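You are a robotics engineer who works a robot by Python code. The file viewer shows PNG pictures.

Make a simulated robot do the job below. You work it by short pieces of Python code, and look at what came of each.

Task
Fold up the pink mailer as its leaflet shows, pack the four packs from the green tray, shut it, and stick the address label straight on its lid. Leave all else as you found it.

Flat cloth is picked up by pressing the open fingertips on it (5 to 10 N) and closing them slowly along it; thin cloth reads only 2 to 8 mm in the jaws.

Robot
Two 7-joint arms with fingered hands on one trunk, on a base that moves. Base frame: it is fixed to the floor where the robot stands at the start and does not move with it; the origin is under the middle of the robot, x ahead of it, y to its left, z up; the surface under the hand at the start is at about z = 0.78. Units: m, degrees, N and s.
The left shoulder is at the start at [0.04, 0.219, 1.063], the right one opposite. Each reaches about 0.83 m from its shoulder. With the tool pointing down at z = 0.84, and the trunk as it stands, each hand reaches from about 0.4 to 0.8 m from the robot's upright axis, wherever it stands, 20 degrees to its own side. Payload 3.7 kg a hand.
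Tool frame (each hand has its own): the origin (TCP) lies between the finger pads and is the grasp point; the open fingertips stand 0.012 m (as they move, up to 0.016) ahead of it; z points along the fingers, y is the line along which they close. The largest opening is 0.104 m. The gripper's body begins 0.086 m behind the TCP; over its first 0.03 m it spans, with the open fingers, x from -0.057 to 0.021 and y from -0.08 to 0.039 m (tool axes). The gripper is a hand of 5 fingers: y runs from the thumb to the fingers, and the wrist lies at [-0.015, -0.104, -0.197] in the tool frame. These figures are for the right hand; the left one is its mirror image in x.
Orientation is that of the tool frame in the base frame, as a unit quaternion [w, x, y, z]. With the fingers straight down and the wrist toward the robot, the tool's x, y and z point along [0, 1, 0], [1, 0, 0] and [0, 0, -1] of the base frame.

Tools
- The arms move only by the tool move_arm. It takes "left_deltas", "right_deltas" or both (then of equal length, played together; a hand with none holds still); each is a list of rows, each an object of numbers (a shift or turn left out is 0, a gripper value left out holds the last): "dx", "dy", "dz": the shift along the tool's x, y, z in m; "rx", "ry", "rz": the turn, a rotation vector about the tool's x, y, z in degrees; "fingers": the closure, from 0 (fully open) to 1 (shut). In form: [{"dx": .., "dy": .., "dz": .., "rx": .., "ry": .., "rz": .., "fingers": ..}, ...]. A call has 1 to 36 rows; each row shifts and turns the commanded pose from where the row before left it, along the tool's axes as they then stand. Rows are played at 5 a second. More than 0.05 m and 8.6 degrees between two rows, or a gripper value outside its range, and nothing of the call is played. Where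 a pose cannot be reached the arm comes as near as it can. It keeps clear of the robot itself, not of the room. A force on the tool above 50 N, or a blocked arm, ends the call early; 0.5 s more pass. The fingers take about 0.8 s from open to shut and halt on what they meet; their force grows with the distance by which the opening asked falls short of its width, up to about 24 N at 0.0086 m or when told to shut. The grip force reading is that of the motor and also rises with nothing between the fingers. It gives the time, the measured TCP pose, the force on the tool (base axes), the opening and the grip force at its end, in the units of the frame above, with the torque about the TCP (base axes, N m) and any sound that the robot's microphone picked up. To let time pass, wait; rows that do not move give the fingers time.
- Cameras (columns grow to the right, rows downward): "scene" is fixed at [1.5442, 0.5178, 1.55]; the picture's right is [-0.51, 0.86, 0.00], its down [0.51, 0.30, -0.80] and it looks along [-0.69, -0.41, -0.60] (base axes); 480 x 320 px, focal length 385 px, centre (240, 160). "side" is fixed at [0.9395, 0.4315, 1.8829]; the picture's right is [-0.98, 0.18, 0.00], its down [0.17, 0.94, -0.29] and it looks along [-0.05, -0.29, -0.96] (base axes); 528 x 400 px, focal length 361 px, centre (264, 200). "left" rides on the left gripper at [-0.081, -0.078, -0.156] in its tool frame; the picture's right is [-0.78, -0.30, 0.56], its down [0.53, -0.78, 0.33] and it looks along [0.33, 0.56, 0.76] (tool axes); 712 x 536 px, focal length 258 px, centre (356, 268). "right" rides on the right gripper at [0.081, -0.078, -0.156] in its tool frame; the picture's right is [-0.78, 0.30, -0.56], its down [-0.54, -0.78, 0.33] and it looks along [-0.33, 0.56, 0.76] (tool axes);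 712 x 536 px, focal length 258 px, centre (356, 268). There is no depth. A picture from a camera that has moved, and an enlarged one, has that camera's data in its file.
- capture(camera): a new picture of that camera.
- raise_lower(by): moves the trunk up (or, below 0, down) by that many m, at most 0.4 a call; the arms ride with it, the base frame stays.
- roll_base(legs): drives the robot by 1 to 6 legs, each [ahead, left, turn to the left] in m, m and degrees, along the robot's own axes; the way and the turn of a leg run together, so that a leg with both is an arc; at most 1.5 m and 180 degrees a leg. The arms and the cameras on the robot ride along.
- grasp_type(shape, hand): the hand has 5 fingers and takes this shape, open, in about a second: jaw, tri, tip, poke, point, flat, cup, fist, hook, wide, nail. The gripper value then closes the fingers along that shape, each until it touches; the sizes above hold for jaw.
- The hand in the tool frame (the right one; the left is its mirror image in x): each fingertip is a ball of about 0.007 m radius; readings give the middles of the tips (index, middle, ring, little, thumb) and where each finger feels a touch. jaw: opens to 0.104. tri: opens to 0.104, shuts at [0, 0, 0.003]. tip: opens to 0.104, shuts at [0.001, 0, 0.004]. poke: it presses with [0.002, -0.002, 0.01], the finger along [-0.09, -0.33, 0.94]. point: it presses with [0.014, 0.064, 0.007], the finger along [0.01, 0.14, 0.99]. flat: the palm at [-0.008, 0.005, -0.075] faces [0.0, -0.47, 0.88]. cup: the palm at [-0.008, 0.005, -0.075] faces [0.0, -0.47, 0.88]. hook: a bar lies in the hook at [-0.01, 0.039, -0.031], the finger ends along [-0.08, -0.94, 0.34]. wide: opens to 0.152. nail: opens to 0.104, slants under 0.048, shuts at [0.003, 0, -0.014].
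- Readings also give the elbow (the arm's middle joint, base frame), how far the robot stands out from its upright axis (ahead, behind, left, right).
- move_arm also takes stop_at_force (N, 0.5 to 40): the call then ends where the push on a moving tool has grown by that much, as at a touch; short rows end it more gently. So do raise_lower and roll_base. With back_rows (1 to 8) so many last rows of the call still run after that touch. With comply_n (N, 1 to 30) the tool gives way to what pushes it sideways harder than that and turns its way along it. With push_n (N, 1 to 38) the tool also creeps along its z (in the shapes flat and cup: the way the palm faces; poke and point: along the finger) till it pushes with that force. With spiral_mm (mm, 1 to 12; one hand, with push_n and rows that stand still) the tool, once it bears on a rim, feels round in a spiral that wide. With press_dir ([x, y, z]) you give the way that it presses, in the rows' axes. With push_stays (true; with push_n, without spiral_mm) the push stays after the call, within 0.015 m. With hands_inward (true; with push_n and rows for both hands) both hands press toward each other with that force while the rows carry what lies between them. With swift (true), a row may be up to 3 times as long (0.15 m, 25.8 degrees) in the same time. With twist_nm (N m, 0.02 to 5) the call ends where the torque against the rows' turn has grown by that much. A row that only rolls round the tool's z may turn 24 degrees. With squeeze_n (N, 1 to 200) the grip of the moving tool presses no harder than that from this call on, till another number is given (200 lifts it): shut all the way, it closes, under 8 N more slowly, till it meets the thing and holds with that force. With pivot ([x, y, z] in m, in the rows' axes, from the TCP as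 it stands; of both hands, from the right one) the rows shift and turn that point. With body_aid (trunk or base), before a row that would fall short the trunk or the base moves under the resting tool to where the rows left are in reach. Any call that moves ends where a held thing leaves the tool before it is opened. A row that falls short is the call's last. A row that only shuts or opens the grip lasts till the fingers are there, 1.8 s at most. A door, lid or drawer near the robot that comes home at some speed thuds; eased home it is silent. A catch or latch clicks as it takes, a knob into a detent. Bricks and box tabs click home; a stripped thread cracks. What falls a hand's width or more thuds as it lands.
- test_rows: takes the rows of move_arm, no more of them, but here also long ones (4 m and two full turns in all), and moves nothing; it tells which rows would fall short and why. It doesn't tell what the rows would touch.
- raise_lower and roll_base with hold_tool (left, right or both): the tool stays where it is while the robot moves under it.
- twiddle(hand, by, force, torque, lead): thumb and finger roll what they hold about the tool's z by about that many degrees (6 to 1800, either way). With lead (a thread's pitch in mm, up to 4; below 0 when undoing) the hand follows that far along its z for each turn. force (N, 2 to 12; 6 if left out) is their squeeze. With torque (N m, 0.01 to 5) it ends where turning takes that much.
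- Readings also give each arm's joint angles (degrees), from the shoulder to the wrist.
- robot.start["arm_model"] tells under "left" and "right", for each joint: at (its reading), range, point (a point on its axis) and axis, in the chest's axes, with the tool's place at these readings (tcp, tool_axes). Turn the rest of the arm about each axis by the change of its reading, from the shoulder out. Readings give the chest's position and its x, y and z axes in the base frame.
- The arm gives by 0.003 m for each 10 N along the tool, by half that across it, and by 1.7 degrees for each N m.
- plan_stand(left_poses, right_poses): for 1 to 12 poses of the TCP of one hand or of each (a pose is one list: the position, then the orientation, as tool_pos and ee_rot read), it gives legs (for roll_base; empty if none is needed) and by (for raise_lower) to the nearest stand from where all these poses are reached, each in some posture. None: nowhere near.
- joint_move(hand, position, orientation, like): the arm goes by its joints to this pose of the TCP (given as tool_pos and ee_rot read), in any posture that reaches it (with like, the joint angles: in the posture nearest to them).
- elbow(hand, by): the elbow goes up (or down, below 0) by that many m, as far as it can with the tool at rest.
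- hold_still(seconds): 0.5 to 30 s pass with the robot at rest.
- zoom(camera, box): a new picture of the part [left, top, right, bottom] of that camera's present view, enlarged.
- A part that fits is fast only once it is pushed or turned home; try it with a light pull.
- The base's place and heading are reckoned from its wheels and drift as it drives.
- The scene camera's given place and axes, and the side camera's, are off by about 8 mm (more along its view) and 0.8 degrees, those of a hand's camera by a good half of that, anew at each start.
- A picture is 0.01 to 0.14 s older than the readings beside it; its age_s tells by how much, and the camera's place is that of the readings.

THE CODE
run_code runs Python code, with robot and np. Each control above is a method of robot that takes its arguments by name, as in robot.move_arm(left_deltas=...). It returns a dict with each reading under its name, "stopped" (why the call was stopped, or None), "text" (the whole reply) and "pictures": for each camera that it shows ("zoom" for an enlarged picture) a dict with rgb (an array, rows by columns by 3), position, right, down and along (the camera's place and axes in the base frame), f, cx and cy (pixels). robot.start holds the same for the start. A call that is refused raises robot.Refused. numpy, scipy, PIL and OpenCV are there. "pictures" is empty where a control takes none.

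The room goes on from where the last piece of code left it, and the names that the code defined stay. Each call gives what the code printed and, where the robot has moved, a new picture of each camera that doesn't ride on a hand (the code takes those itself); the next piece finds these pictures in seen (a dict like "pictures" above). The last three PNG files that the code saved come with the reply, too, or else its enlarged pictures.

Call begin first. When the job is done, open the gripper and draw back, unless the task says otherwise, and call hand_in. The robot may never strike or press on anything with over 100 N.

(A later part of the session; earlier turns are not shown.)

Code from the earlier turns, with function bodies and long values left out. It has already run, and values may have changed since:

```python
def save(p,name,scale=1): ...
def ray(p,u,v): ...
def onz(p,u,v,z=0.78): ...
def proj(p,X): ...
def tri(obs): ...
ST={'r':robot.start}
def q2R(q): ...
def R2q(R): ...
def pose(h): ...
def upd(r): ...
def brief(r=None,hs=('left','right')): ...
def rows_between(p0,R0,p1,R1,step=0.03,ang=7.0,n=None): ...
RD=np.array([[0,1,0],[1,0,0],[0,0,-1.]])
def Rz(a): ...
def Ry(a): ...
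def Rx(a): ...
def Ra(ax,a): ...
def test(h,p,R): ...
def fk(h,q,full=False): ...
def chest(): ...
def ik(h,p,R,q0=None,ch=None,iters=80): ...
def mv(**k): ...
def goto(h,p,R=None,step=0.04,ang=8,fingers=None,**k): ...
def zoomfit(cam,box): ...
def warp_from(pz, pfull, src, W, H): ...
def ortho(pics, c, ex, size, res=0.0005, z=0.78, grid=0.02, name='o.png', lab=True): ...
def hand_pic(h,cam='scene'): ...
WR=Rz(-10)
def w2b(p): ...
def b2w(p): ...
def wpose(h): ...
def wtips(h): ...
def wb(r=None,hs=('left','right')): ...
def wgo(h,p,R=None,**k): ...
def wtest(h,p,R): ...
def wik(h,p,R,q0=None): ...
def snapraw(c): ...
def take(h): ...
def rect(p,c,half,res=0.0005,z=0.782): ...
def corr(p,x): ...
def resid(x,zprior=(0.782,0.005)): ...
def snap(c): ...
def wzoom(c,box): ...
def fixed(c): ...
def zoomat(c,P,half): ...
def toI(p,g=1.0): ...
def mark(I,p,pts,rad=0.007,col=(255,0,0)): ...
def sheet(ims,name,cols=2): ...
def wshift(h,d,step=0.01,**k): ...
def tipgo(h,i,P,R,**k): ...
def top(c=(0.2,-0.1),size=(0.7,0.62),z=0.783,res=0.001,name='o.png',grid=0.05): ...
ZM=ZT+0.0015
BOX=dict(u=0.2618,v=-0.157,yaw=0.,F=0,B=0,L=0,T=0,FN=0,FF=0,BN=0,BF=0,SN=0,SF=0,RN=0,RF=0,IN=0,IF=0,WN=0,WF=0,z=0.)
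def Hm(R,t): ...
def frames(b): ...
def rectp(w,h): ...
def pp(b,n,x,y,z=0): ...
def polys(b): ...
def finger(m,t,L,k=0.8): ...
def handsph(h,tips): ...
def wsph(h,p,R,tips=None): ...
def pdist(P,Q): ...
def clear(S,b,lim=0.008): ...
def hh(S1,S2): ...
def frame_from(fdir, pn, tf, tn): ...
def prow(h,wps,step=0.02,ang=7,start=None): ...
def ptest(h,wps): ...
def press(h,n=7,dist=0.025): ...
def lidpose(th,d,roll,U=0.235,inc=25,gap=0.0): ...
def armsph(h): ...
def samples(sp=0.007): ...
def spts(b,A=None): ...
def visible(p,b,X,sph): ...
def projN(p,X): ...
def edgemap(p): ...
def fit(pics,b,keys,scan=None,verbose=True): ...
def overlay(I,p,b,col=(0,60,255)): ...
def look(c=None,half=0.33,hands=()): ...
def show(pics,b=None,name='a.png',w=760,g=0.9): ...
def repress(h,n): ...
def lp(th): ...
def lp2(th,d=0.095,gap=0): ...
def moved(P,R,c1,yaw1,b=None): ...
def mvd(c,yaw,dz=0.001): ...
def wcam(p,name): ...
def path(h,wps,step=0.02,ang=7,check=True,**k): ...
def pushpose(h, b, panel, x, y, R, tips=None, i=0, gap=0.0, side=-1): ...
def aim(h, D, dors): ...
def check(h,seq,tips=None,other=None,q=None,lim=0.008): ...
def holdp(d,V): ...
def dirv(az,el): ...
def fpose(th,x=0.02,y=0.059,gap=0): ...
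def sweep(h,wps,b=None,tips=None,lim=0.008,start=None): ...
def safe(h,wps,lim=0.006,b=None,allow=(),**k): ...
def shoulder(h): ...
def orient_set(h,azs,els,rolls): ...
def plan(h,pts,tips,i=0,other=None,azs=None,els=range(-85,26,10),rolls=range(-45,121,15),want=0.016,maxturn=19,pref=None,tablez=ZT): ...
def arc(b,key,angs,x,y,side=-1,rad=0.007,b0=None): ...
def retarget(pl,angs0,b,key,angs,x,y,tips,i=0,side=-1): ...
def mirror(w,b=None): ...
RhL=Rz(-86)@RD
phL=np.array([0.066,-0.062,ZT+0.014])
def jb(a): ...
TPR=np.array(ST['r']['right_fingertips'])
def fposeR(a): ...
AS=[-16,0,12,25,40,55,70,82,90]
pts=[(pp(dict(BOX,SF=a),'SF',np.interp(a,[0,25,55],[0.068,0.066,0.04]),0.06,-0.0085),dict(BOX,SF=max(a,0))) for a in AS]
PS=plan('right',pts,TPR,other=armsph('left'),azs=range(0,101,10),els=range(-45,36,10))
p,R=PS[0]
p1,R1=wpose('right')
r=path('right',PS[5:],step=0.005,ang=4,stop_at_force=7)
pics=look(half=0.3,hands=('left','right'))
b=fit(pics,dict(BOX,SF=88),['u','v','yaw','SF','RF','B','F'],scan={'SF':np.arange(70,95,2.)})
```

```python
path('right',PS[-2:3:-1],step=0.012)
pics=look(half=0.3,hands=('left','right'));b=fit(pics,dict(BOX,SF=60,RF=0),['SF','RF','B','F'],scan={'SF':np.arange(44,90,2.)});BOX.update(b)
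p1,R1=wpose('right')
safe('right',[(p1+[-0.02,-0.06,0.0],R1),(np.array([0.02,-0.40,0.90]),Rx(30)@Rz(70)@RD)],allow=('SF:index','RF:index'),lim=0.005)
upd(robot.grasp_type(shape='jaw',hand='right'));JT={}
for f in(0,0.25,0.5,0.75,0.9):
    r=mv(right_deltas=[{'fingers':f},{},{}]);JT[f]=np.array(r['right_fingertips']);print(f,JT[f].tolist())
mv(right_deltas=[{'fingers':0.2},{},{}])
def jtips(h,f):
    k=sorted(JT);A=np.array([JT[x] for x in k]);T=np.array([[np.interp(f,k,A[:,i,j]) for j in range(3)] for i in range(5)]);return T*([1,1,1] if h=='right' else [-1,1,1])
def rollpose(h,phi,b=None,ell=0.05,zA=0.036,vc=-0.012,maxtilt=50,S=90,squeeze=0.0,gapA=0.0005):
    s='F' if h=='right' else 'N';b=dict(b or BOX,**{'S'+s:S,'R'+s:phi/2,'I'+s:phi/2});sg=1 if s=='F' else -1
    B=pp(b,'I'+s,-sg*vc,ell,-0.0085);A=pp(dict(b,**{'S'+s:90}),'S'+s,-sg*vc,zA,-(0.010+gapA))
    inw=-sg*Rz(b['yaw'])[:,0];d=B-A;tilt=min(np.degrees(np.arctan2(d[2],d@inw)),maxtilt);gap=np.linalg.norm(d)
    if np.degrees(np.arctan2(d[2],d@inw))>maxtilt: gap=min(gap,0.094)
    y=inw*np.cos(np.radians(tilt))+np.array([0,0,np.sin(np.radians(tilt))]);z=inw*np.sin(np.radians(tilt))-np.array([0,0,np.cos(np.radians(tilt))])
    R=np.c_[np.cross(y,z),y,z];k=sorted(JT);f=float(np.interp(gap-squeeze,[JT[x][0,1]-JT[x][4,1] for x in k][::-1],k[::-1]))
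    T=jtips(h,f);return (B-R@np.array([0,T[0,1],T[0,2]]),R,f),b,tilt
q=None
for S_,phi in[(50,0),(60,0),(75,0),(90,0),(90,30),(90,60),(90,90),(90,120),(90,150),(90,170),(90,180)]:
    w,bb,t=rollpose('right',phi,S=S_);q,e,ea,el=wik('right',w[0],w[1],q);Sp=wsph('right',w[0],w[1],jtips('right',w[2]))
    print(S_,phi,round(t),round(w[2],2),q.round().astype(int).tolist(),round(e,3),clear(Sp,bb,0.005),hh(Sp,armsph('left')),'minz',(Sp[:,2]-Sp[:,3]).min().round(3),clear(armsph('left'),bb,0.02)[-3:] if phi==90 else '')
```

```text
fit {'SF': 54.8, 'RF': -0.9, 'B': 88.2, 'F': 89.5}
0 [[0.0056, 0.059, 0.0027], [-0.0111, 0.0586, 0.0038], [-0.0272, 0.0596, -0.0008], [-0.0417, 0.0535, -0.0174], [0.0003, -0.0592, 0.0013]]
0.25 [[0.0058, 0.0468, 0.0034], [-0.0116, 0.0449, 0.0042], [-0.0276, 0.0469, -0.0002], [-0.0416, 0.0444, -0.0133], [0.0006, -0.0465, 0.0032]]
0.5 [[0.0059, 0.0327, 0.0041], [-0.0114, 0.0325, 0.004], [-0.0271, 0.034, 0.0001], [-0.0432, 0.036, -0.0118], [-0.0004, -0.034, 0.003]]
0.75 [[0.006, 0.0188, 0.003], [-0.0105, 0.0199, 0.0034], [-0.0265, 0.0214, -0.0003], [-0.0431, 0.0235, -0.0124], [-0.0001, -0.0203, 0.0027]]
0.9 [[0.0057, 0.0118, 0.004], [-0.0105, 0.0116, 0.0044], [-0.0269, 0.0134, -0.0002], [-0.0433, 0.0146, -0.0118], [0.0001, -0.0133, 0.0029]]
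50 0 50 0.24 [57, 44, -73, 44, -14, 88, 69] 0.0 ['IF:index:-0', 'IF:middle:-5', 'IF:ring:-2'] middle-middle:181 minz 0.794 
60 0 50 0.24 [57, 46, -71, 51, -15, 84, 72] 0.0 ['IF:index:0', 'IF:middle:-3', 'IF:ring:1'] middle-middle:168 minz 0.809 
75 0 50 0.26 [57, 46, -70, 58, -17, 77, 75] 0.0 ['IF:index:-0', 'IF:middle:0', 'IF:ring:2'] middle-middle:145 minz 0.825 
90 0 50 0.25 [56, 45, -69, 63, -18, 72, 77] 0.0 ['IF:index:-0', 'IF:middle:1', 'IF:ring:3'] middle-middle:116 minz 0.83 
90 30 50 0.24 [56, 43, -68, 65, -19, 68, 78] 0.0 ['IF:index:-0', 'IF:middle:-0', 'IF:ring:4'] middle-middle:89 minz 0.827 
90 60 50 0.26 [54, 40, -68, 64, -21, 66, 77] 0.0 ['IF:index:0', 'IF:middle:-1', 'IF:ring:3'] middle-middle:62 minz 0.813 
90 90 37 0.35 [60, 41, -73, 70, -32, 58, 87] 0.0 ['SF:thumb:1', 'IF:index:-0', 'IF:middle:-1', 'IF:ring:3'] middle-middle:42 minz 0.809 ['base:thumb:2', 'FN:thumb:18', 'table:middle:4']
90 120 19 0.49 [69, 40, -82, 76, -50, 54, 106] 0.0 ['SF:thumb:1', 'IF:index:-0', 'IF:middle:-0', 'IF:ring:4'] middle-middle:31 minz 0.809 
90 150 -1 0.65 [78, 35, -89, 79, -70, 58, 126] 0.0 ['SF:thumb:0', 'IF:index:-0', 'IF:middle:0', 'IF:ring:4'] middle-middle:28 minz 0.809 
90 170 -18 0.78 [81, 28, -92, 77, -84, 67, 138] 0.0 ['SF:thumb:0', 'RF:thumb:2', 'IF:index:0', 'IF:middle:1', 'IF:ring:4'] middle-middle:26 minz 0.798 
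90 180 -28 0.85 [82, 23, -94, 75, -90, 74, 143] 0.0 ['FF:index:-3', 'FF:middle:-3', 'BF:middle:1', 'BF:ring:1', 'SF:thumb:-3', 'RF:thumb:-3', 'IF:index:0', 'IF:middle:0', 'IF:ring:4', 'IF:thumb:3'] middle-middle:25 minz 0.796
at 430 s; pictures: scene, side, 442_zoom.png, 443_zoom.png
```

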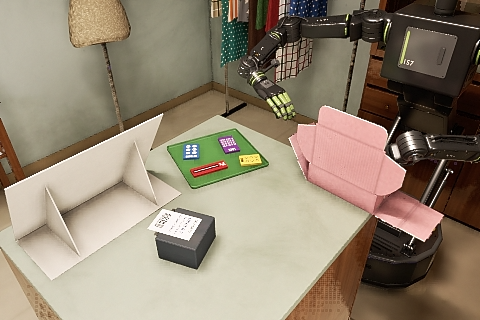

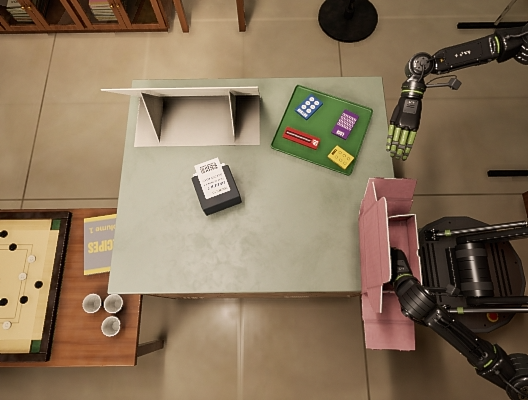

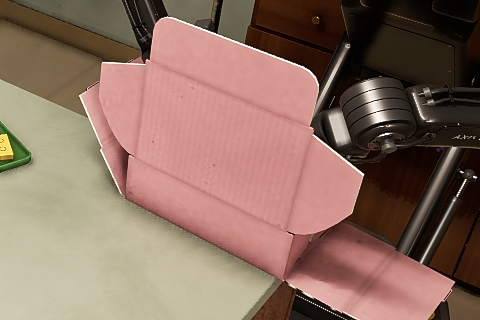

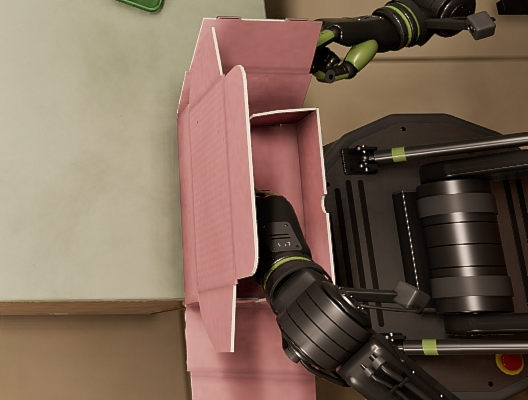

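```python
def rp(h,phi,S=90,**k):
    s='F' if h=='right' else 'N';b=dict(BOX,**{'S'+s:S,'R'+s:phi/2,'I'+s:phi/2});zB=pp(b,'I'+s,0,k.get('ell',0.05),-0.0085)[2]-ZM
    return rollpose(h,phi,S=S,zA=min(0.036,zB),**k)[0]
w=rp('right',0,S=55);p,R,f=w;n=frames(BOX)['SF'][:3,2]
safe('right',[(p+[0,-0.05,0.03],R,f),(p+[0,-0.018,0.0],R,f)],lim=0.004)
W=[rp('right',0,S=s) for s in(58,66,74,82,90)]+[rp('right',a) for a in(10,20,30,40,50,60,70,80,90)]
r=path('right',W,step=0.006,ang=4,stop_at_force=15);wb(r)
pics=look(half=0.3,hands=('left','right'));b=fit(pics,dict(BOX,SF=90,RF=45,IF=45),['u','v','yaw','SF','RF','IF']);BOX.update(b);show(pics,b,w=560)
```

```text
t 440.5 stopped: None
  left [ 0.0672 -0.062   0.7954] y [ 0.07 -1.   -0.01] z [ 0.01  0.01 -1.  ] F [ 1.4  0.  15.2] gap 0.0509 grip 0.1 J [55, 21, -54, 75, 79, -74, -48]
  right [ 0.0572 -0.193   0.8445] y [0.03 0.8  0.6 ] z [ 0.02  0.6  -0.8 ] F [-0.7  0.3  2. ] gap 0.0694 grip 0.0 J [68, 43, -88, 73, -20, 54, 80]
  >> left_touch: [[-0.0097, 0.0348, 0.012], [0.0076, 0.0318, 0.0115], -, -, [-0.0036, -0.0366, 0.012]]
  >> right_touch: [-, [-0.0092, 0.0399, 0.0124], -, -, -]
fit {'u': 0.0748, 'v': -0.0968, 'yaw': -92.2, 'SF': 94.1, 'RF': 33.7, 'IF': 50.3}
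at 440 s; pictures: scene, side, a.png
```

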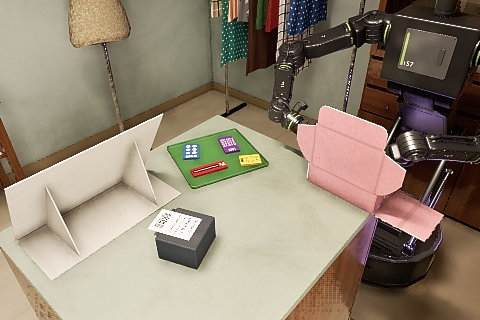

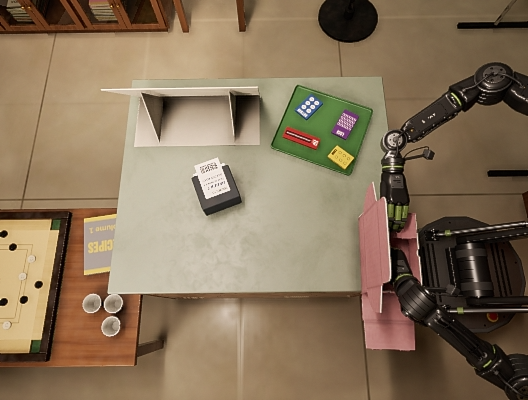

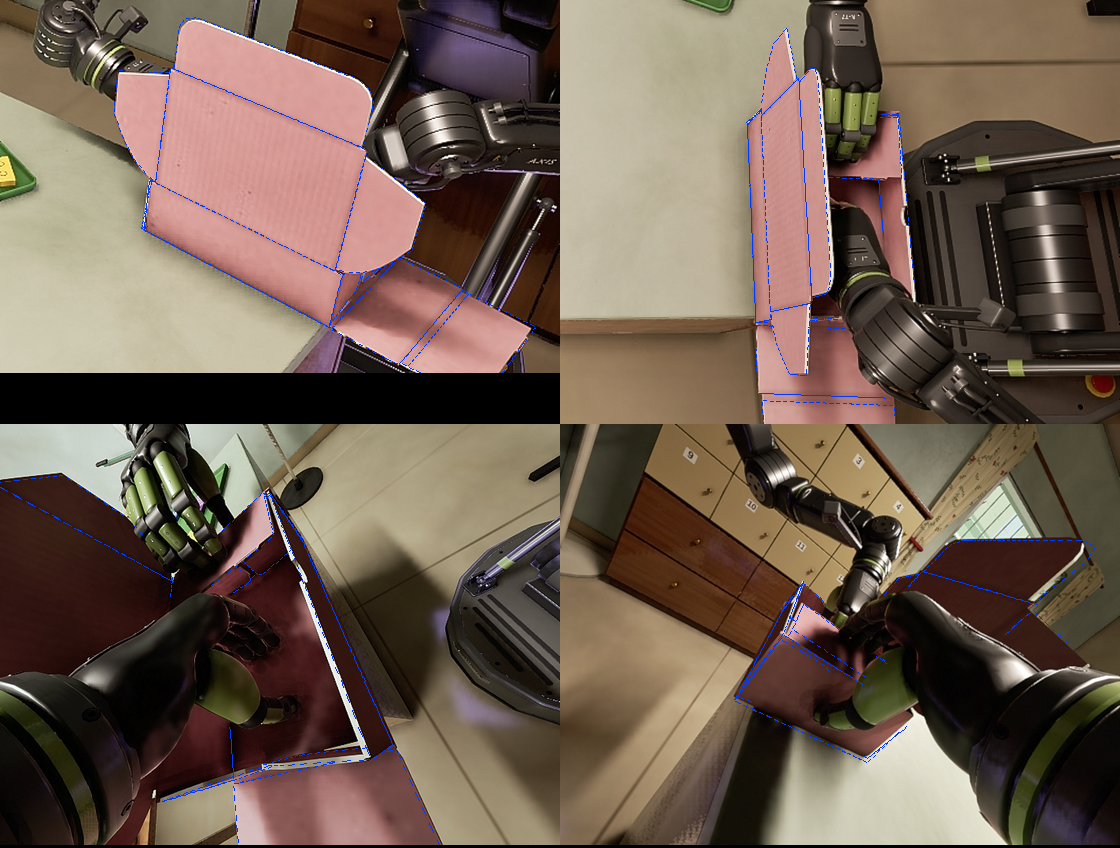

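```python
W=[rp('right',a) for a in(97,104,111,118,125,132,139,146,155)]
r=path('right',W,step=0.005,ang=4,stop_at_force=15);wb(r)
pics=look(half=0.22,hands=('left','right'));b=fit(pics,dict(BOX,SF=90,RF=75,IF=78),['u','v','yaw','SF','RF','IF','B','F']);BOX.update(b)
z=zoomat('left',pp(BOX,'IF',0,0.04),0.11);show([pics[1],z],None,w=700,g=0.6)
```

```text
t 444.6 stopped: None
  left [ 0.0672 -0.062   0.7954] y [ 0.07 -1.   -0.01] z [ 0.01  0.01 -1.  ] F [-0.1  1.1 16.3] gap 0.0509 grip 0.2 J [55, 21, -54, 75, 79, -74, -48]
  right [ 0.059  -0.1999  0.8181] y [0.04 1.   0.  ] z [-0.  0. -1.] F [ 1.2 -3.5  4. ] gap 0.0335 grip 8.3 J [93, 34, -115, 80, -47, 45, 116]
  >> left_touch: [[-0.0103, 0.0339, 0.0125], [0.0063, 0.032, 0.0125], -, -, [-0.0035, -0.037, 0.0113]]
  >> right_touch: [[0.0063, 0.0174, 0.0059], -, -, -, [0.0007, -0.0122, 0.002]]
fit {'u': 0.0741, 'v': -0.0967, 'yaw': -92.4, 'SF': 91.3, 'RF': 81.8, 'IF': 73.2, 'B': 87.8, 'F': 90.7}
at 445 s; pictures: scene, side, a.png
```

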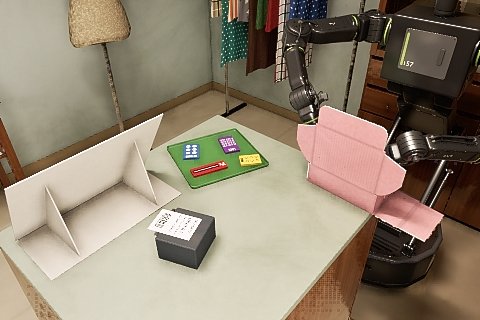

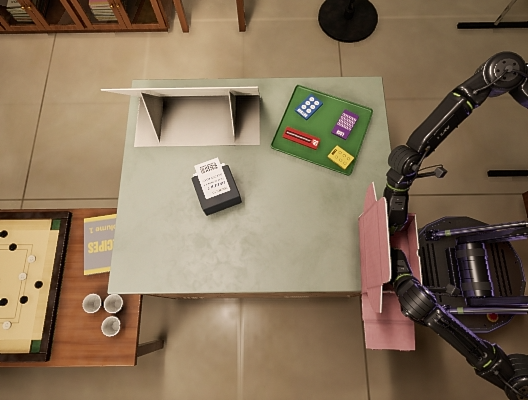

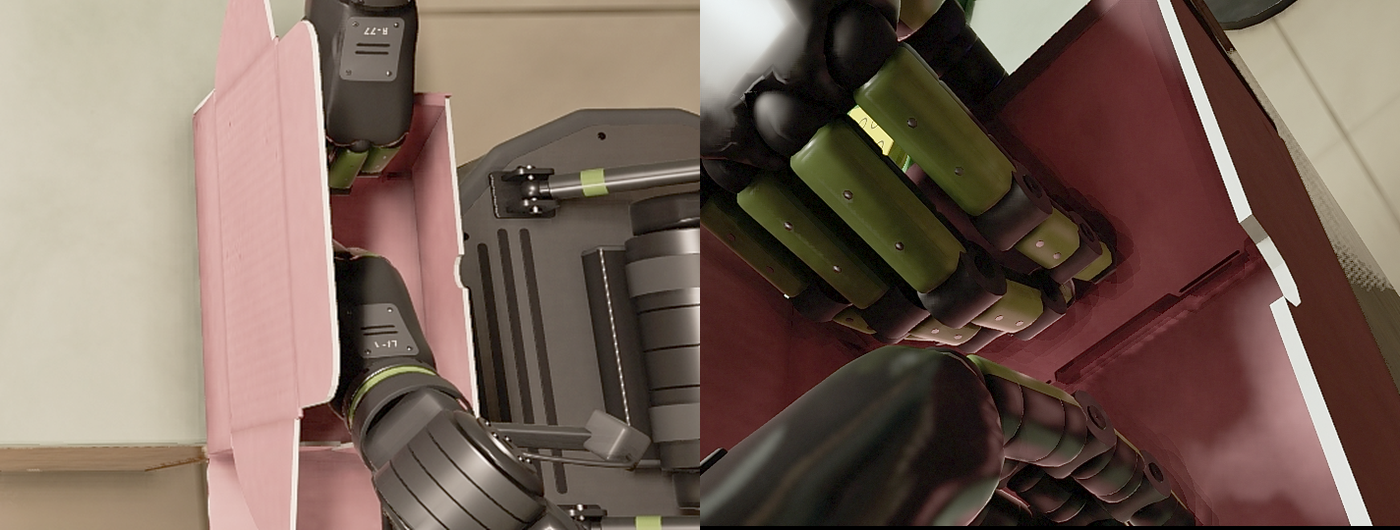

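```python
W=[rp('right',a,gapA=0.0015) for a in(160,165,170,175,180)]
r=path('right',W,step=0.003,ang=4,stop_at_force=15,squeeze_n=18);wb(r);print([l for l in r['text'].split('\n') if 'sound' in l or 'click' in l])
r=mv(right_deltas=[{},{},{}]);wb(r,['right'])
z=zoomat('left',pp(dict(BOX,RF=90,IF=90),'IF',0,0.04),0.11);show([zoomat('side',[0.07,-0.2,0.83],0.15),z],None,w=700,g=0.6)
```

```text
t 446.5 stopped: None
  left [ 0.0672 -0.0612  0.7954] y [ 0.07 -1.   -0.  ] z [ 0.01  0.   -1.  ] F [ 0.2 -1.3 15.8] gap 0.0505 grip 0.4 J [55, 21, -54, 74, 79, -73, -48]
  right [ 0.0582 -0.2049  0.8099] y [0.04 1.   0.  ] z [ 0.01  0.   -1.  ] F [-0.8  3.1 10.9] gap 0.0275 grip 17.9 J [91, 34, -114, 79, -48, 44, 114]
  >> left_touch: [[-0.01, 0.0349, 0.0117], -, -, -, [-0.0046, -0.0361, 0.0116]]
  >> right_touch: [[0.0064, 0.0155, 0.0048], [-0.0108, 0.0158, 0.0041], [-0.0282, 0.0145, 0.0013], -, [-0.0004, -0.0089, 0.0009]]
[]
t 447.2 stopped: None
  right [ 0.0583 -0.205   0.8099] y [0.04 1.   0.  ] z [ 0.01  0.   -1.  ] F [-0.9  3.7 10.8] gap 0.0272 grip 18.2 J [91, 34, -114, 79, -48, 44, 114]
  >> left_touch: [[-0.0097, 0.0348, 0.0121], -, -, -, [-0.0037, -0.0362, 0.012]]
  >> right_touch: [[0.0058, 0.0156, 0.0047], [-0.0106, 0.0157, 0.0038], [-0.0275, 0.0155, 0.0007], -, [0.0, -0.0094, 0.0009]]
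at 447 s; pictures: scene, side, a.png
```

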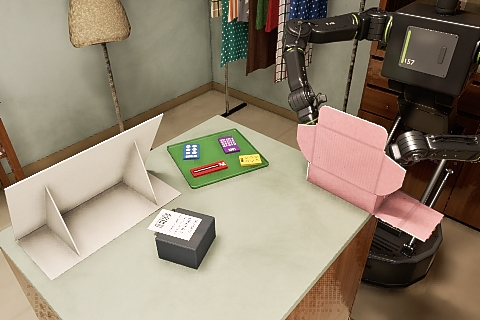

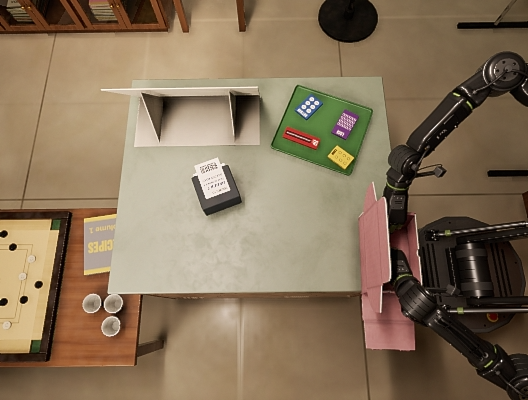

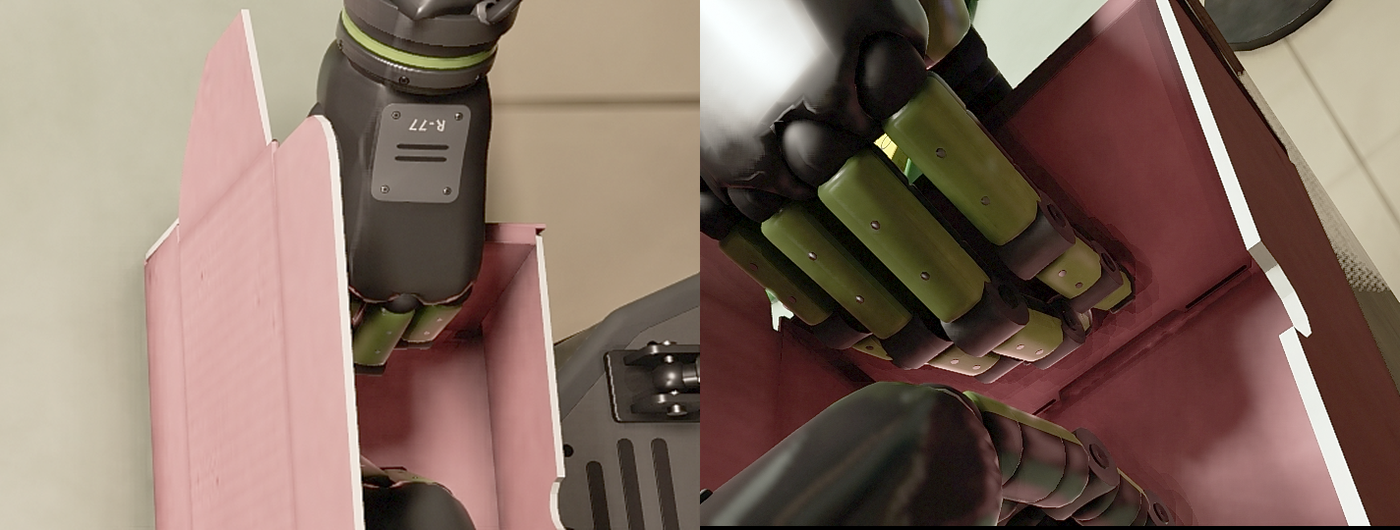

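```python
def snd(r): return [l for l in r['text'].split('\n') if any(k in l.lower() for k in('sound','click','heard','micro'))]
for k in range(5):
    r=wshift('right',[0,0.0003,0.0012]);F=WR.T@np.array(r['right_ft_force']);print(F.round(1),r['right_finger_gap'],r['right_grip_force'],snd(r))
    if F[2]<-1.5: break
wb(r)
```

```text
[-1.5  4.1  7.1] 0.0268 17.7 []
[0.7 4.7 5.2] 0.0267 18.1 []
[0.9 5.3 4.1] 0.0262 17.8 []
[0.9 5.  2.4] 0.0255 18.4 []
[ 0.7  5.2 -0.4] 0.0246 18.4 []
t 449.7 stopped: None
  left [ 0.0674 -0.0614  0.7954] y [ 0.07 -1.   -0.  ] z [ 0.01  0.   -1.  ] F [-0.8 -0.6 16.8] gap 0.0506 grip 0.5 J [55, 21, -54, 74, 79, -73, -48]
  right [ 0.0581 -0.2052  0.8113] y [ 0.04  1.   -0.  ] z [ 0. -0. -1.] F [ 0.7  5.2 -0.4] gap 0.0246 grip 18.4 J [91, 34, -115, 80, -48, 44, 115]
  >> left_touch: [[-0.0103, 0.0346, 0.0122], [0.0071, 0.0328, 0.0119], -, -, [-0.0039, -0.0361, 0.0122]]
  >> right_touch: [[0.0052, 0.0159, 0.0049], [-0.0118, 0.0151, 0.0038], [-0.0275, 0.0135, 0.0019], -, [-0.0001, -0.0082, -0.0003]]
at 450 s; pictures: scene, side
```

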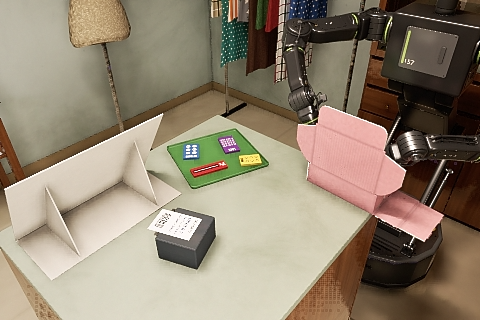

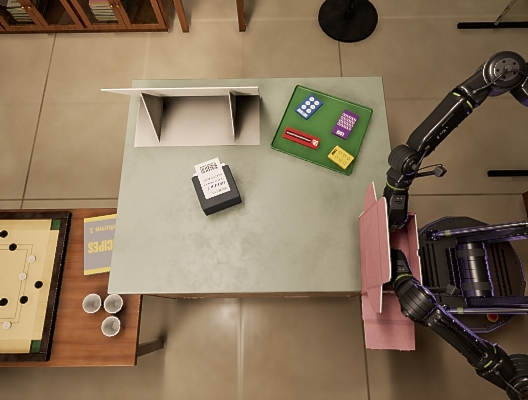

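```python
bb=dict(BOX,SF=90,RF=88,IF=82)
z1=zoomat('left',pp(bb,'IF',0.04,0.068),0.05);z2=zoomat('right',pp(bb,'RF',0.072,0.004),0.04);z3=zoomat('side',pp(bb,'IF',0.05,0.03),0.12);z4=zoomat('right',pp(bb,'SF',0.04,0.03),0.09)
show([z1,z2,z3,z4],None,w=700,g=0.55)
```

```text
at 450 s; pictures: a.png
```

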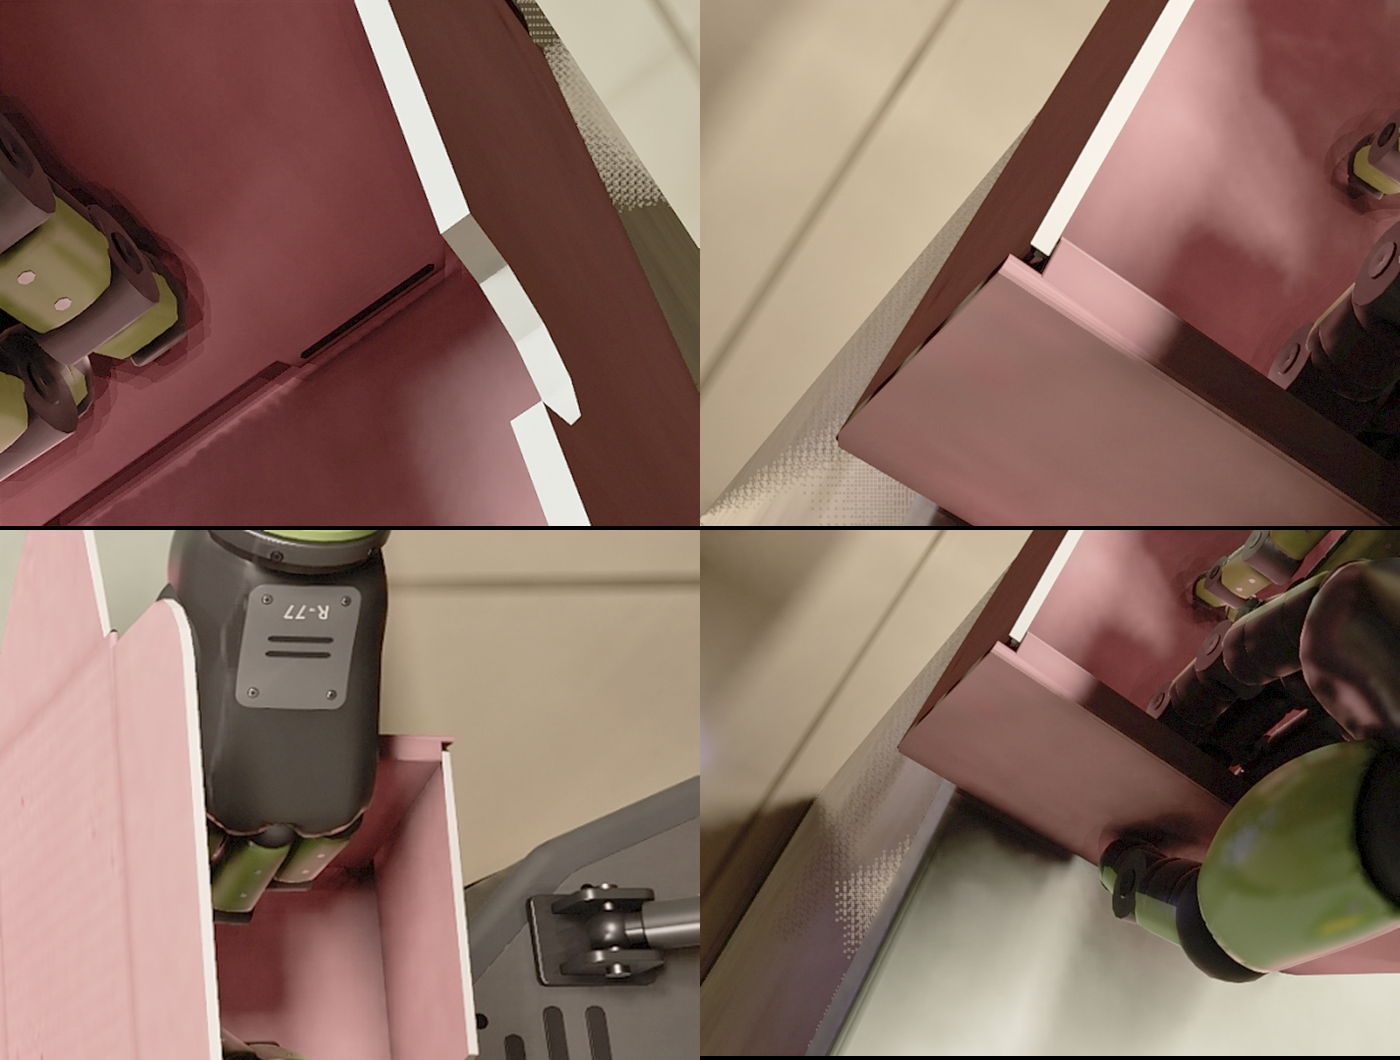

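```python
r=mv(right_deltas=[{'fingers':0.95},{},{},{}],squeeze_n=200);F=WR.T@np.array(r['right_ft_force']);print(F.round(1),r['right_finger_gap'],r['right_grip_force'],snd(r))
for k in range(3):
    if F[2]<-3 or r['right_finger_gap']<0.015: break
    r=wshift('right',[0,0.0,0.001]);F=WR.T@np.array(r['right_ft_force']);print(F.round(1),r['right_finger_gap'],r['right_grip_force'],snd(r))
wb(r)
```

```text
[-0.6 -5.   0.1] 0.0146 23.8 []
t 451.7 stopped: None
  left [ 0.0676 -0.0621  0.7954] y [ 0.07 -1.   -0.  ] z [ 0.01  0.   -1.  ] F [ 0.2  0.4 18. ] gap 0.051 grip 0.1 J [54, 21, -54, 74, 79, -73, -48]
  right [ 0.058  -0.2102  0.81  ] y [ 0.04  1.   -0.01] z [ 0.   -0.01 -1.  ] F [-0.6 -5.   0.1] gap 0.0146 grip 23.8 J [92, 35, -115, 80, -48, 44, 115]
  >> left_touch: [[-0.0102, 0.0341, 0.012], [0.0063, 0.0306, 0.0114], -, -, [-0.0035, -0.0375, 0.0121]]
  >> right_touch: [[0.0059, 0.0068, 0.0028], [-0.0097, 0.0066, 0.0017], [-0.0274, 0.0069, -0.0011], -, [-0.0007, -0.0039, 0.0011]]
at 452 s; pictures: scene, side
```

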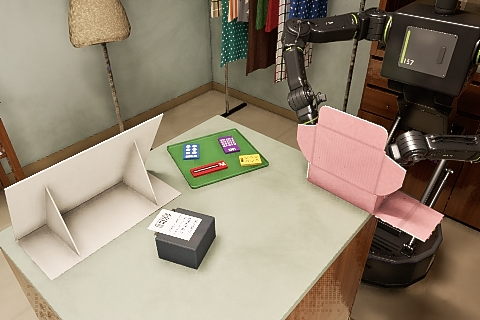

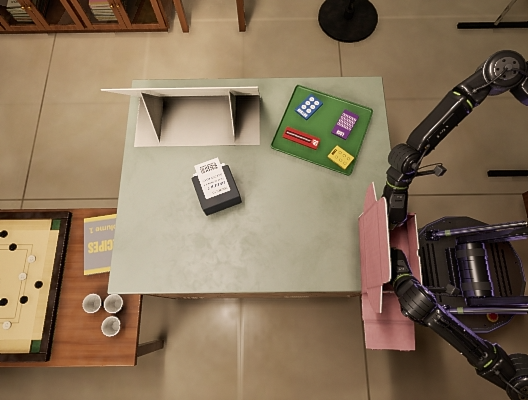

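```python
for k in range(4):
    r=wshift('right',[0,-0.0012,0.0]);F=WR.T@np.array(r['right_ft_force']);print(F.round(1),r['right_finger_gap'],r['right_grip_force'],snd(r))
    if F[1]>3: break
print(r['text'])
bb=dict(BOX,SF=90,RF=90,IF=90)
z1=zoomat('left',pp(bb,'IF',0.04,0.068),0.05);z2=zoomat('right',pp(bb,'RF',0.072,0.004),0.04)
show([z1,z2],None,w=700,g=0.55)
```

```text
[-0.3 -2.2 -0.3] 0.0106 15.7 []
[ 0.2 -1.3  0. ] 0.0099 16.1 []
[ 1.5  1.  -0.5] 0.0098 13.7 []
[ 1.2  4.4 -0.4] 0.0092 12.3 []
t: 454.8
left_tool_pos: [0.5672, 0.3815, 0.7954]
left_ee_rot: [-0.001, 0.999, -0.051, 0.004]
left_ft_force: [-0.7, -1.0, 17.0]
left_still pressing with: 17
left_wrist_torque: [0.44, 0.03, -0.02]
left_finger_gap: 0.051
left_grip_force: 0.5
left_shape: jaw
left_fingertips: [[-0.005, 0.0315, 0.0047], [0.0113, 0.0336, 0.0047], [0.0268, 0.033, 0.0003], [0.042, 0.0361, -0.0117], [-0.0001, -0.0337, 0.0027]]
left_touch: [[-0.0104, 0.034, 0.0116], [0.0067, 0.0323, 0.0117], -, -, [-0.0034, -0.037, 0.0119]]
left_joint angles: [54.6, 20.7, -53.8, 74.2, 78.7, -73.4, -48.4]
left_elbow: [0.3911, 0.6949, 0.9595]
right_tool_pos: [0.5313, 0.2362, 0.8121]
right_ee_rot: [0.0, 0.105, 0.994, -0.003]
right_ft_force: [1.9, 4.1, -0.4]
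right_wrist_torque: [-0.01, 0.05, 0.13]
right_finger_gap: 0.0092
right_grip_force: 12.3
right_shape: jaw
right_fingertips: [[0.006, 0.0121, 0.0036], [-0.011, 0.0114, 0.0023], [-0.0271, 0.0118, -0.0004], [-0.0429, 0.0113, -0.0116], [0.0005, -0.0075, 0.0018]]
right_touch: [[0.0054, 0.0072, 0.0042], [-0.0107, 0.0067, 0.0029], [-0.027, 0.0067, 0.0004], [-0.0425, 0.0074, -0.012], [0.0003, -0.0033, 0.0021]]
right_joint angles: [91.5, 35.0, -114.6, 79.9, -48.0, 44.9, 114.4]
right_elbow: [0.2893, -0.0006, 1.1255]
right joints allow a turn about the tool's z of: [30.0, -310.0]
trunk travel left (down, up): [-0.36, 0.112]
robot x, y, heading: [0.0495, 0.4325, -10.0]
stands out: [0.585, 0.367, 0.396, 0.464]
chest position: [0.0495, 0.4337, 1.1253]
chest axes: [[0.9851, -0.1718, -0.0012], [0.1718, 0.9851, 0.0003], [0.0011, -0.0005, 1.0]]
at 455 s; pictures: scene, side, a.png
```

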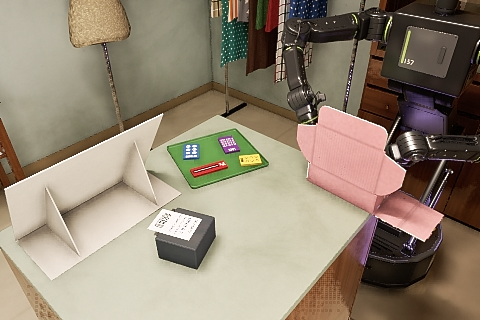

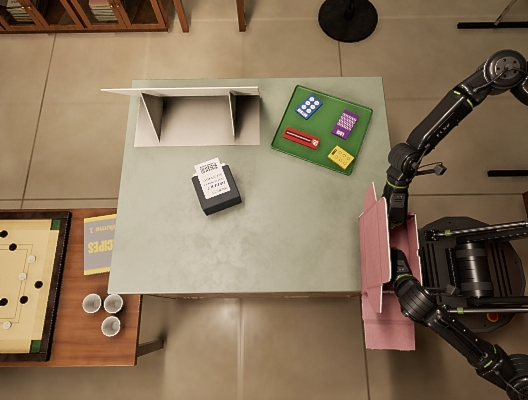

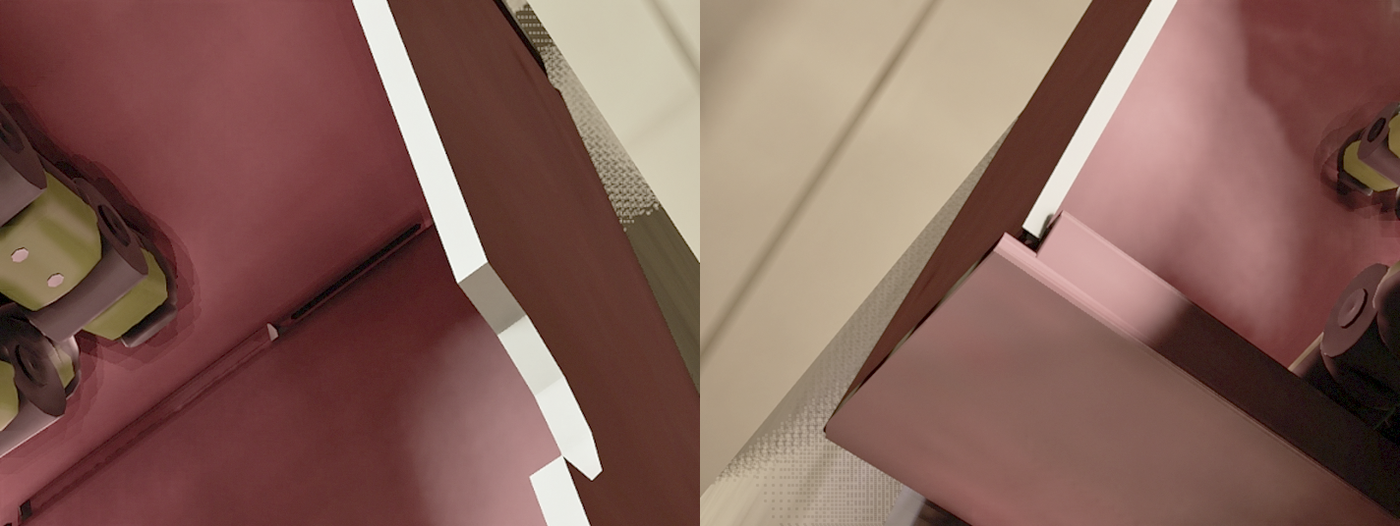

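```python
wshift('right',[0,0.001,0.0])
for k in range(4):
    r=wshift('right',[0,0,-0.0012]);F=WR.T@np.array(r['right_ft_force']);print(F.round(1),r['right_finger_gap'],r['right_grip_force'],snd(r))
    if F[2]>7: break
z1=zoomat('left',pp(bb,'IF',0.04,0.068),0.05)
for f in(0.9,0.86,0.8):
    r=mv(right_deltas=[{'fingers':f},{},{}]);F=WR.T@np.array(r['right_ft_force']);print(f,F.round(1),r['right_finger_gap'],r['right_grip_force'],snd(r),r.get('right_touch'))
z2=zoomat('left',pp(bb,'IF',0.04,0.068),0.05)
show([z1,z2],None,w=700,g=0.55)
```

```text
[-1.5  2.2  0.8] 0.0095 11.9 []
[-0.7  1.2  3.2] 0.0095 12.1 []
[-2.4  0.5  5.3] 0.0095 11.7 []
[-1.3  1.   6.2] 0.0096 11.8 []
0.9 [0.7 2.6 0.6] 0.0119 0.2 ['heard: click, click'] [[0.0062, 0.0067, 0.0042], [-0.0107, 0.0071, 0.0027], [-0.0272, 0.0067, -0.0003], [-0.0421, 0.0069, -0.012], [-0.0007, -0.0033, 0.0018]]
0.86 [1.4 1.2 0.2] 0.015 0.1 [] [[0.0061, 0.0082, 0.0035], [-0.0112, 0.008, 0.003], [-0.0268, 0.0084, -0.0006], None, None]
0.8 [-0.3  0.7 -0.5] 0.0192 0.0 ['heard: click, click'] None
at 461 s; pictures: scene, side, a.png
```

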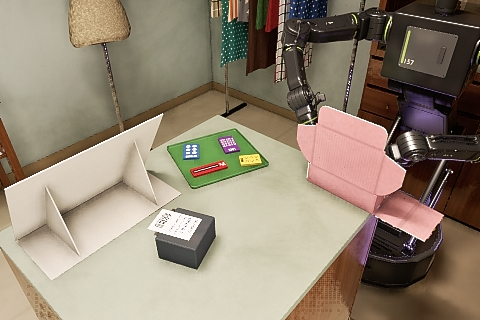

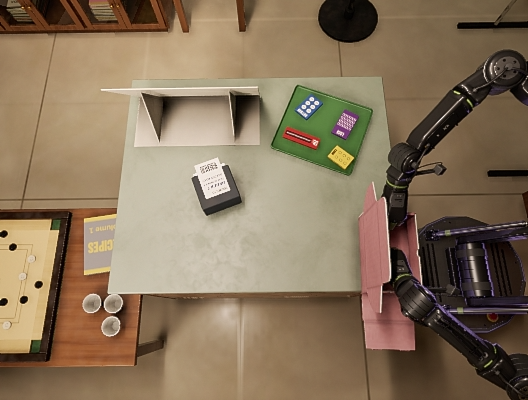

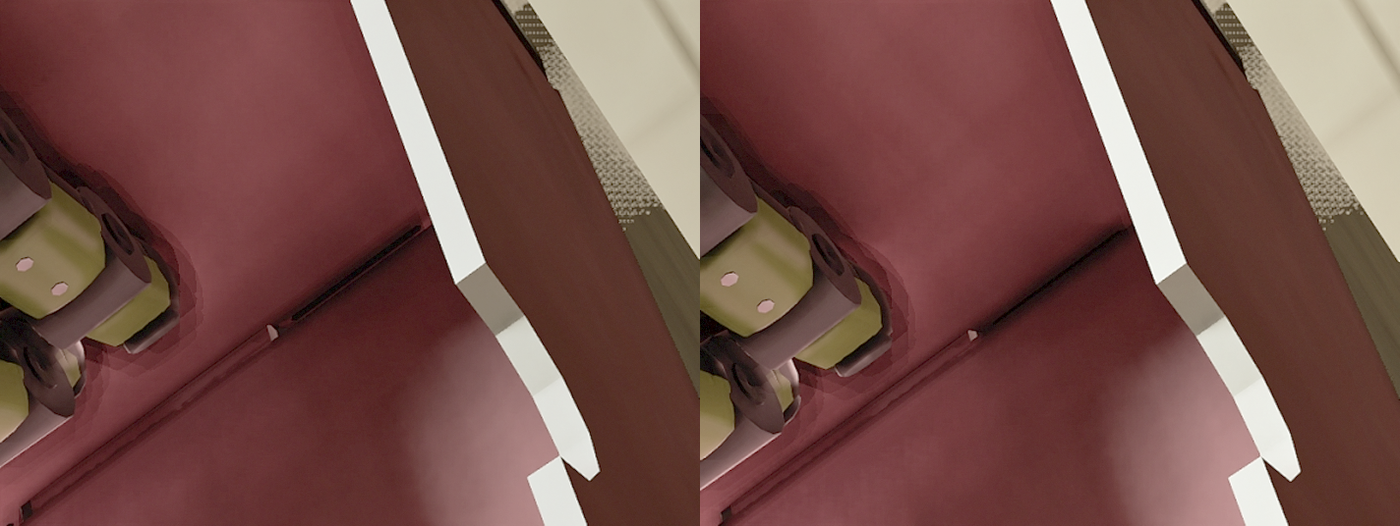

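```python
r=mv(right_deltas=[{'fingers':0.6},{},{}]);print(snd(r))
r=wshift('right',[0,0,0.075],step=0.02);print(snd(r))
BOX.update(SF=90,RF=90,IF=90,FF=90,BF=90)
safe('right',[(np.array([0.03,-0.30,0.93]),Rz(70)@RD)])
pics=look(half=0.22,hands=('left','right'));b=fit(pics,dict(BOX),['u','v','yaw','SF','RF','IF','B','F','L']);BOX.update(b)
z1=zoomat('left',pp(BOX,'IF',0.0,0.05),0.09);z2=zoomat('right',pp(BOX,'RF',0.0,0.004),0.11)
show([pics[1],pics[0],z1,z2],None,w=700,g=0.6)
```

```text
[]
[]
fit {'u': 0.0728, 'v': -0.0968, 'yaw': -92.2, 'SF': 91.3, 'RF': 69.1, 'IF': 110.5, 'B': 86.7, 'F': 93.1, 'L': 2.8}
at 465 s; pictures: scene, side, a.png
```

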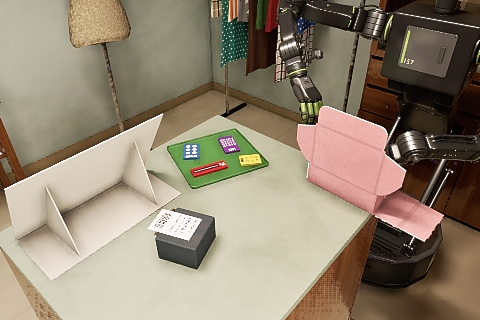

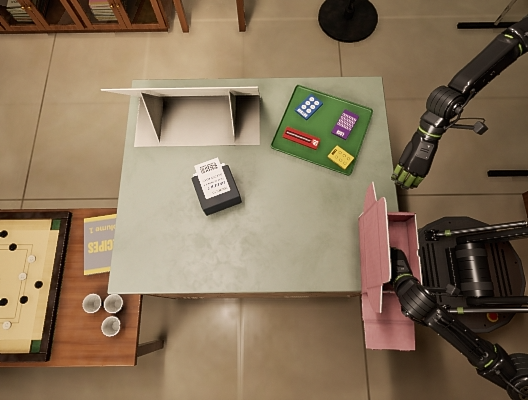

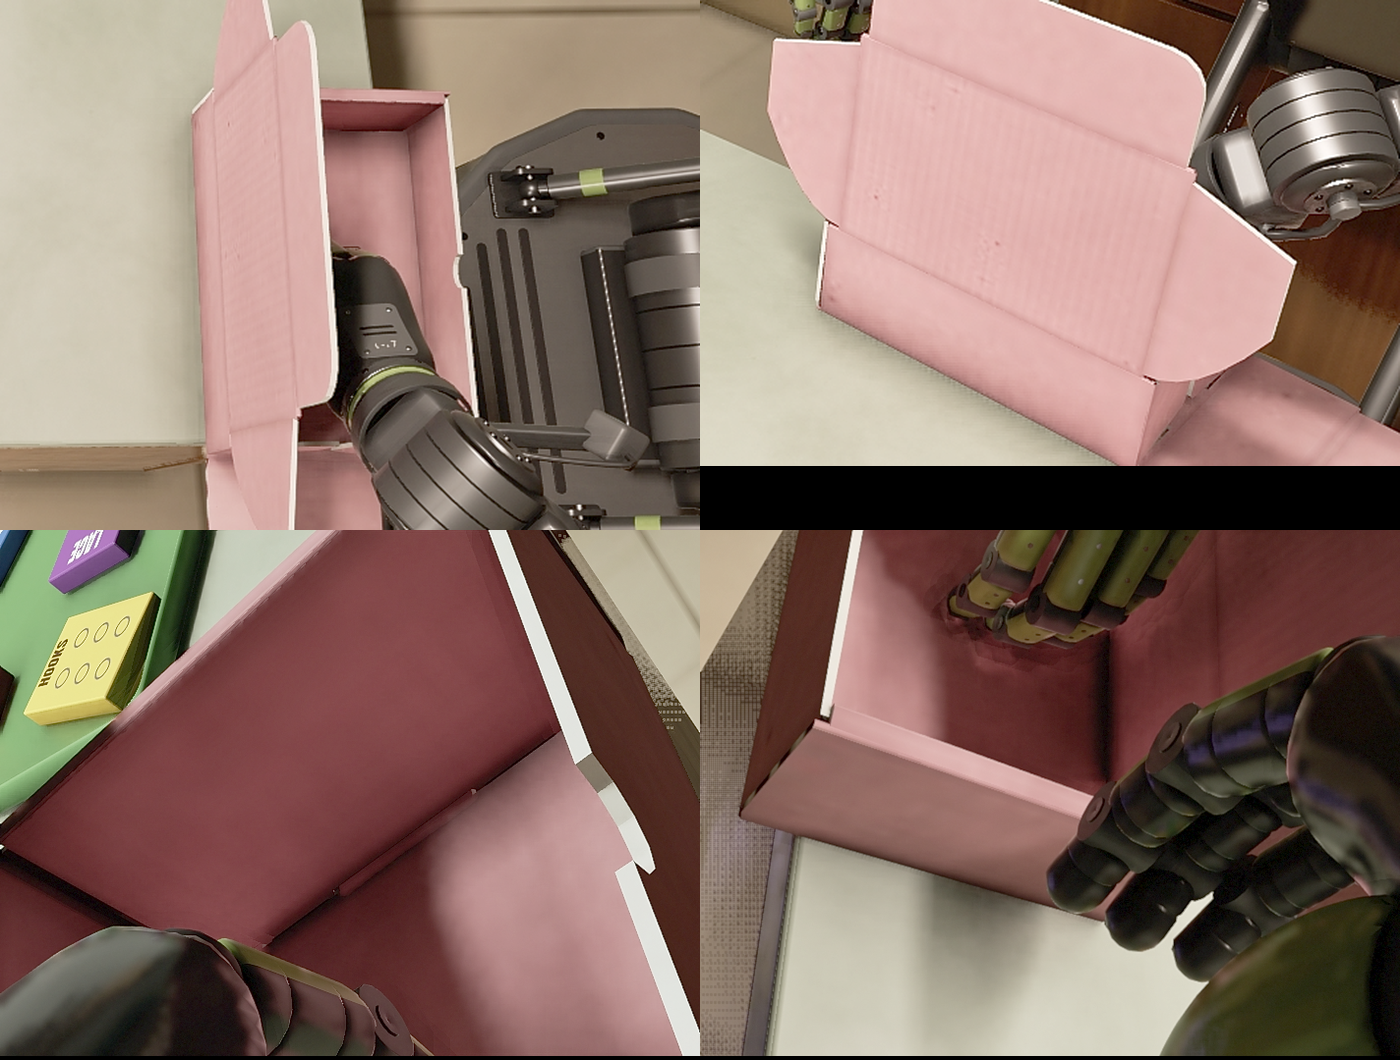

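```python
BOX.update(u=0.074,RF=80,IF=100,SF=90,F=90.5,B=87.5,L=2)
wshift('left',[0,0,0.012],step=0.004)
p,R=wpose('left');safe('left',[(p+[0,0,0.10],R),(p+[-0.03,0.12,0.11],R),([-0.03,0.20,0.92],Rz(-40)@Ry(-20)@RD)],lim=0.003)
upd(robot.grasp_type(shape='point',hand='left'));mv(left_deltas=[{'fingers':0},{},{}],right_deltas=[{'fingers':0.5},{},{}]);TPL=np.array(ST['r']['left_fingertips'])
phR,RhR=mirror((phL,RhL))
safe('right',[(phR+[0,-0.06,0.125],RhR),(phR+[0,0,0.11],RhR),(phR+[0,0,0.014],RhR)])
r=press('right',15);wb(r)
pics=look(half=0.3,hands=('left','right'));b=fit(pics,dict(BOX),['u','v','yaw','F','FN','B','BN','L']);BOX.update(b);show(pics[2:],b,w=560)
pts=[(pp(dict(BOX,SN=a),'SN',-np.interp(a,[0,25,55],[0.055,0.05,0.04]),0.06,-0.0085),dict(BOX,SN=max(a,0))) for a in AS]
PSL=[(P-mirror(w)[1]@TPL[0],mirror(w)[1]) for (P,_),w in zip(pts,PS)]
check('left',[(w,bb,a) for w,a,(_,bb) in zip(PSL,AS,pts)],TPL,armsph('right'),lim=0.008)
```

```text
t 478.2 stopped: None
  left [-0.0305  0.2012  0.9195] y [ 0.72 -0.61  0.34] z [ 0.26 -0.22 -0.94] F [-0.4  0.3  0.2] gap 0.096 grip 0.0 J [5, 99, -22, 120, 124, -17, -40]
  right [ 0.0652 -0.1276  0.7946] y [0.15 0.99 0.  ] z [ 0.  0. -1.] F [-2.8 -3.5 15.4] gap 0.0519 grip 0.0 J [90, 24, -116, 77, -52, 35, 129]
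  >> right_touch: [[0.0083, 0.0342, 0.0118], [-0.0083, 0.033, 0.0126], -, -, [0.0039, -0.0385, 0.0123]]
fit {'u': 0.0746, 'v': -0.0967, 'yaw': -92.0, 'F': 89.1, 'FN': 93.3, 'B': 88.0, 'BN': 94.1, 'L': 1.6}
-16 [-21, 2, 3, 100, 106, -21, -16]  [] index-index:164
0 [-17, -7, 12, 93, 119, -37, -35]  ['SN:index:-0', 'RN:index:2', 'IN:index:5'] index-middle:164
12 [-18, -6, 11, 95, 117, -35, -32]  ['SN:index:-0', 'RN:index:4', 'IN:index:7'] index-middle:160
25 [-18, -4, 10, 98, 114, -31, -42]  ['SN:index:-0', 'SN:thumb:8', 'RN:index:4', 'IN:index:8'] index-middle:154
40 [-14, 3, 11, 98, 107, -38, -43]  ['SN:index:0', 'SN:thumb:8', 'RN:index:5'] index-middle:144
55 [-9, 8, 12, 96, 104, -48, -49]  ['SN:index:-0', 'RN:index:6'] index-middle:132
70 [-11, 19, 3, 107, 87, -37, -24]  ['SN:index:0', 'RN:index:6'] index-middle:120
82 [-11, 21, -1, 109, 85, -33, -20]  ['SN:index:0', 'RN:index:6'] index-middle:109
90 [-11, 22, -3, 109, 84, -30, -18]  ['FN:index:5', 'SN:index:-0', 'RN:index:6'] index-middle:102
at 478 s; pictures: scene, side, a.png
```

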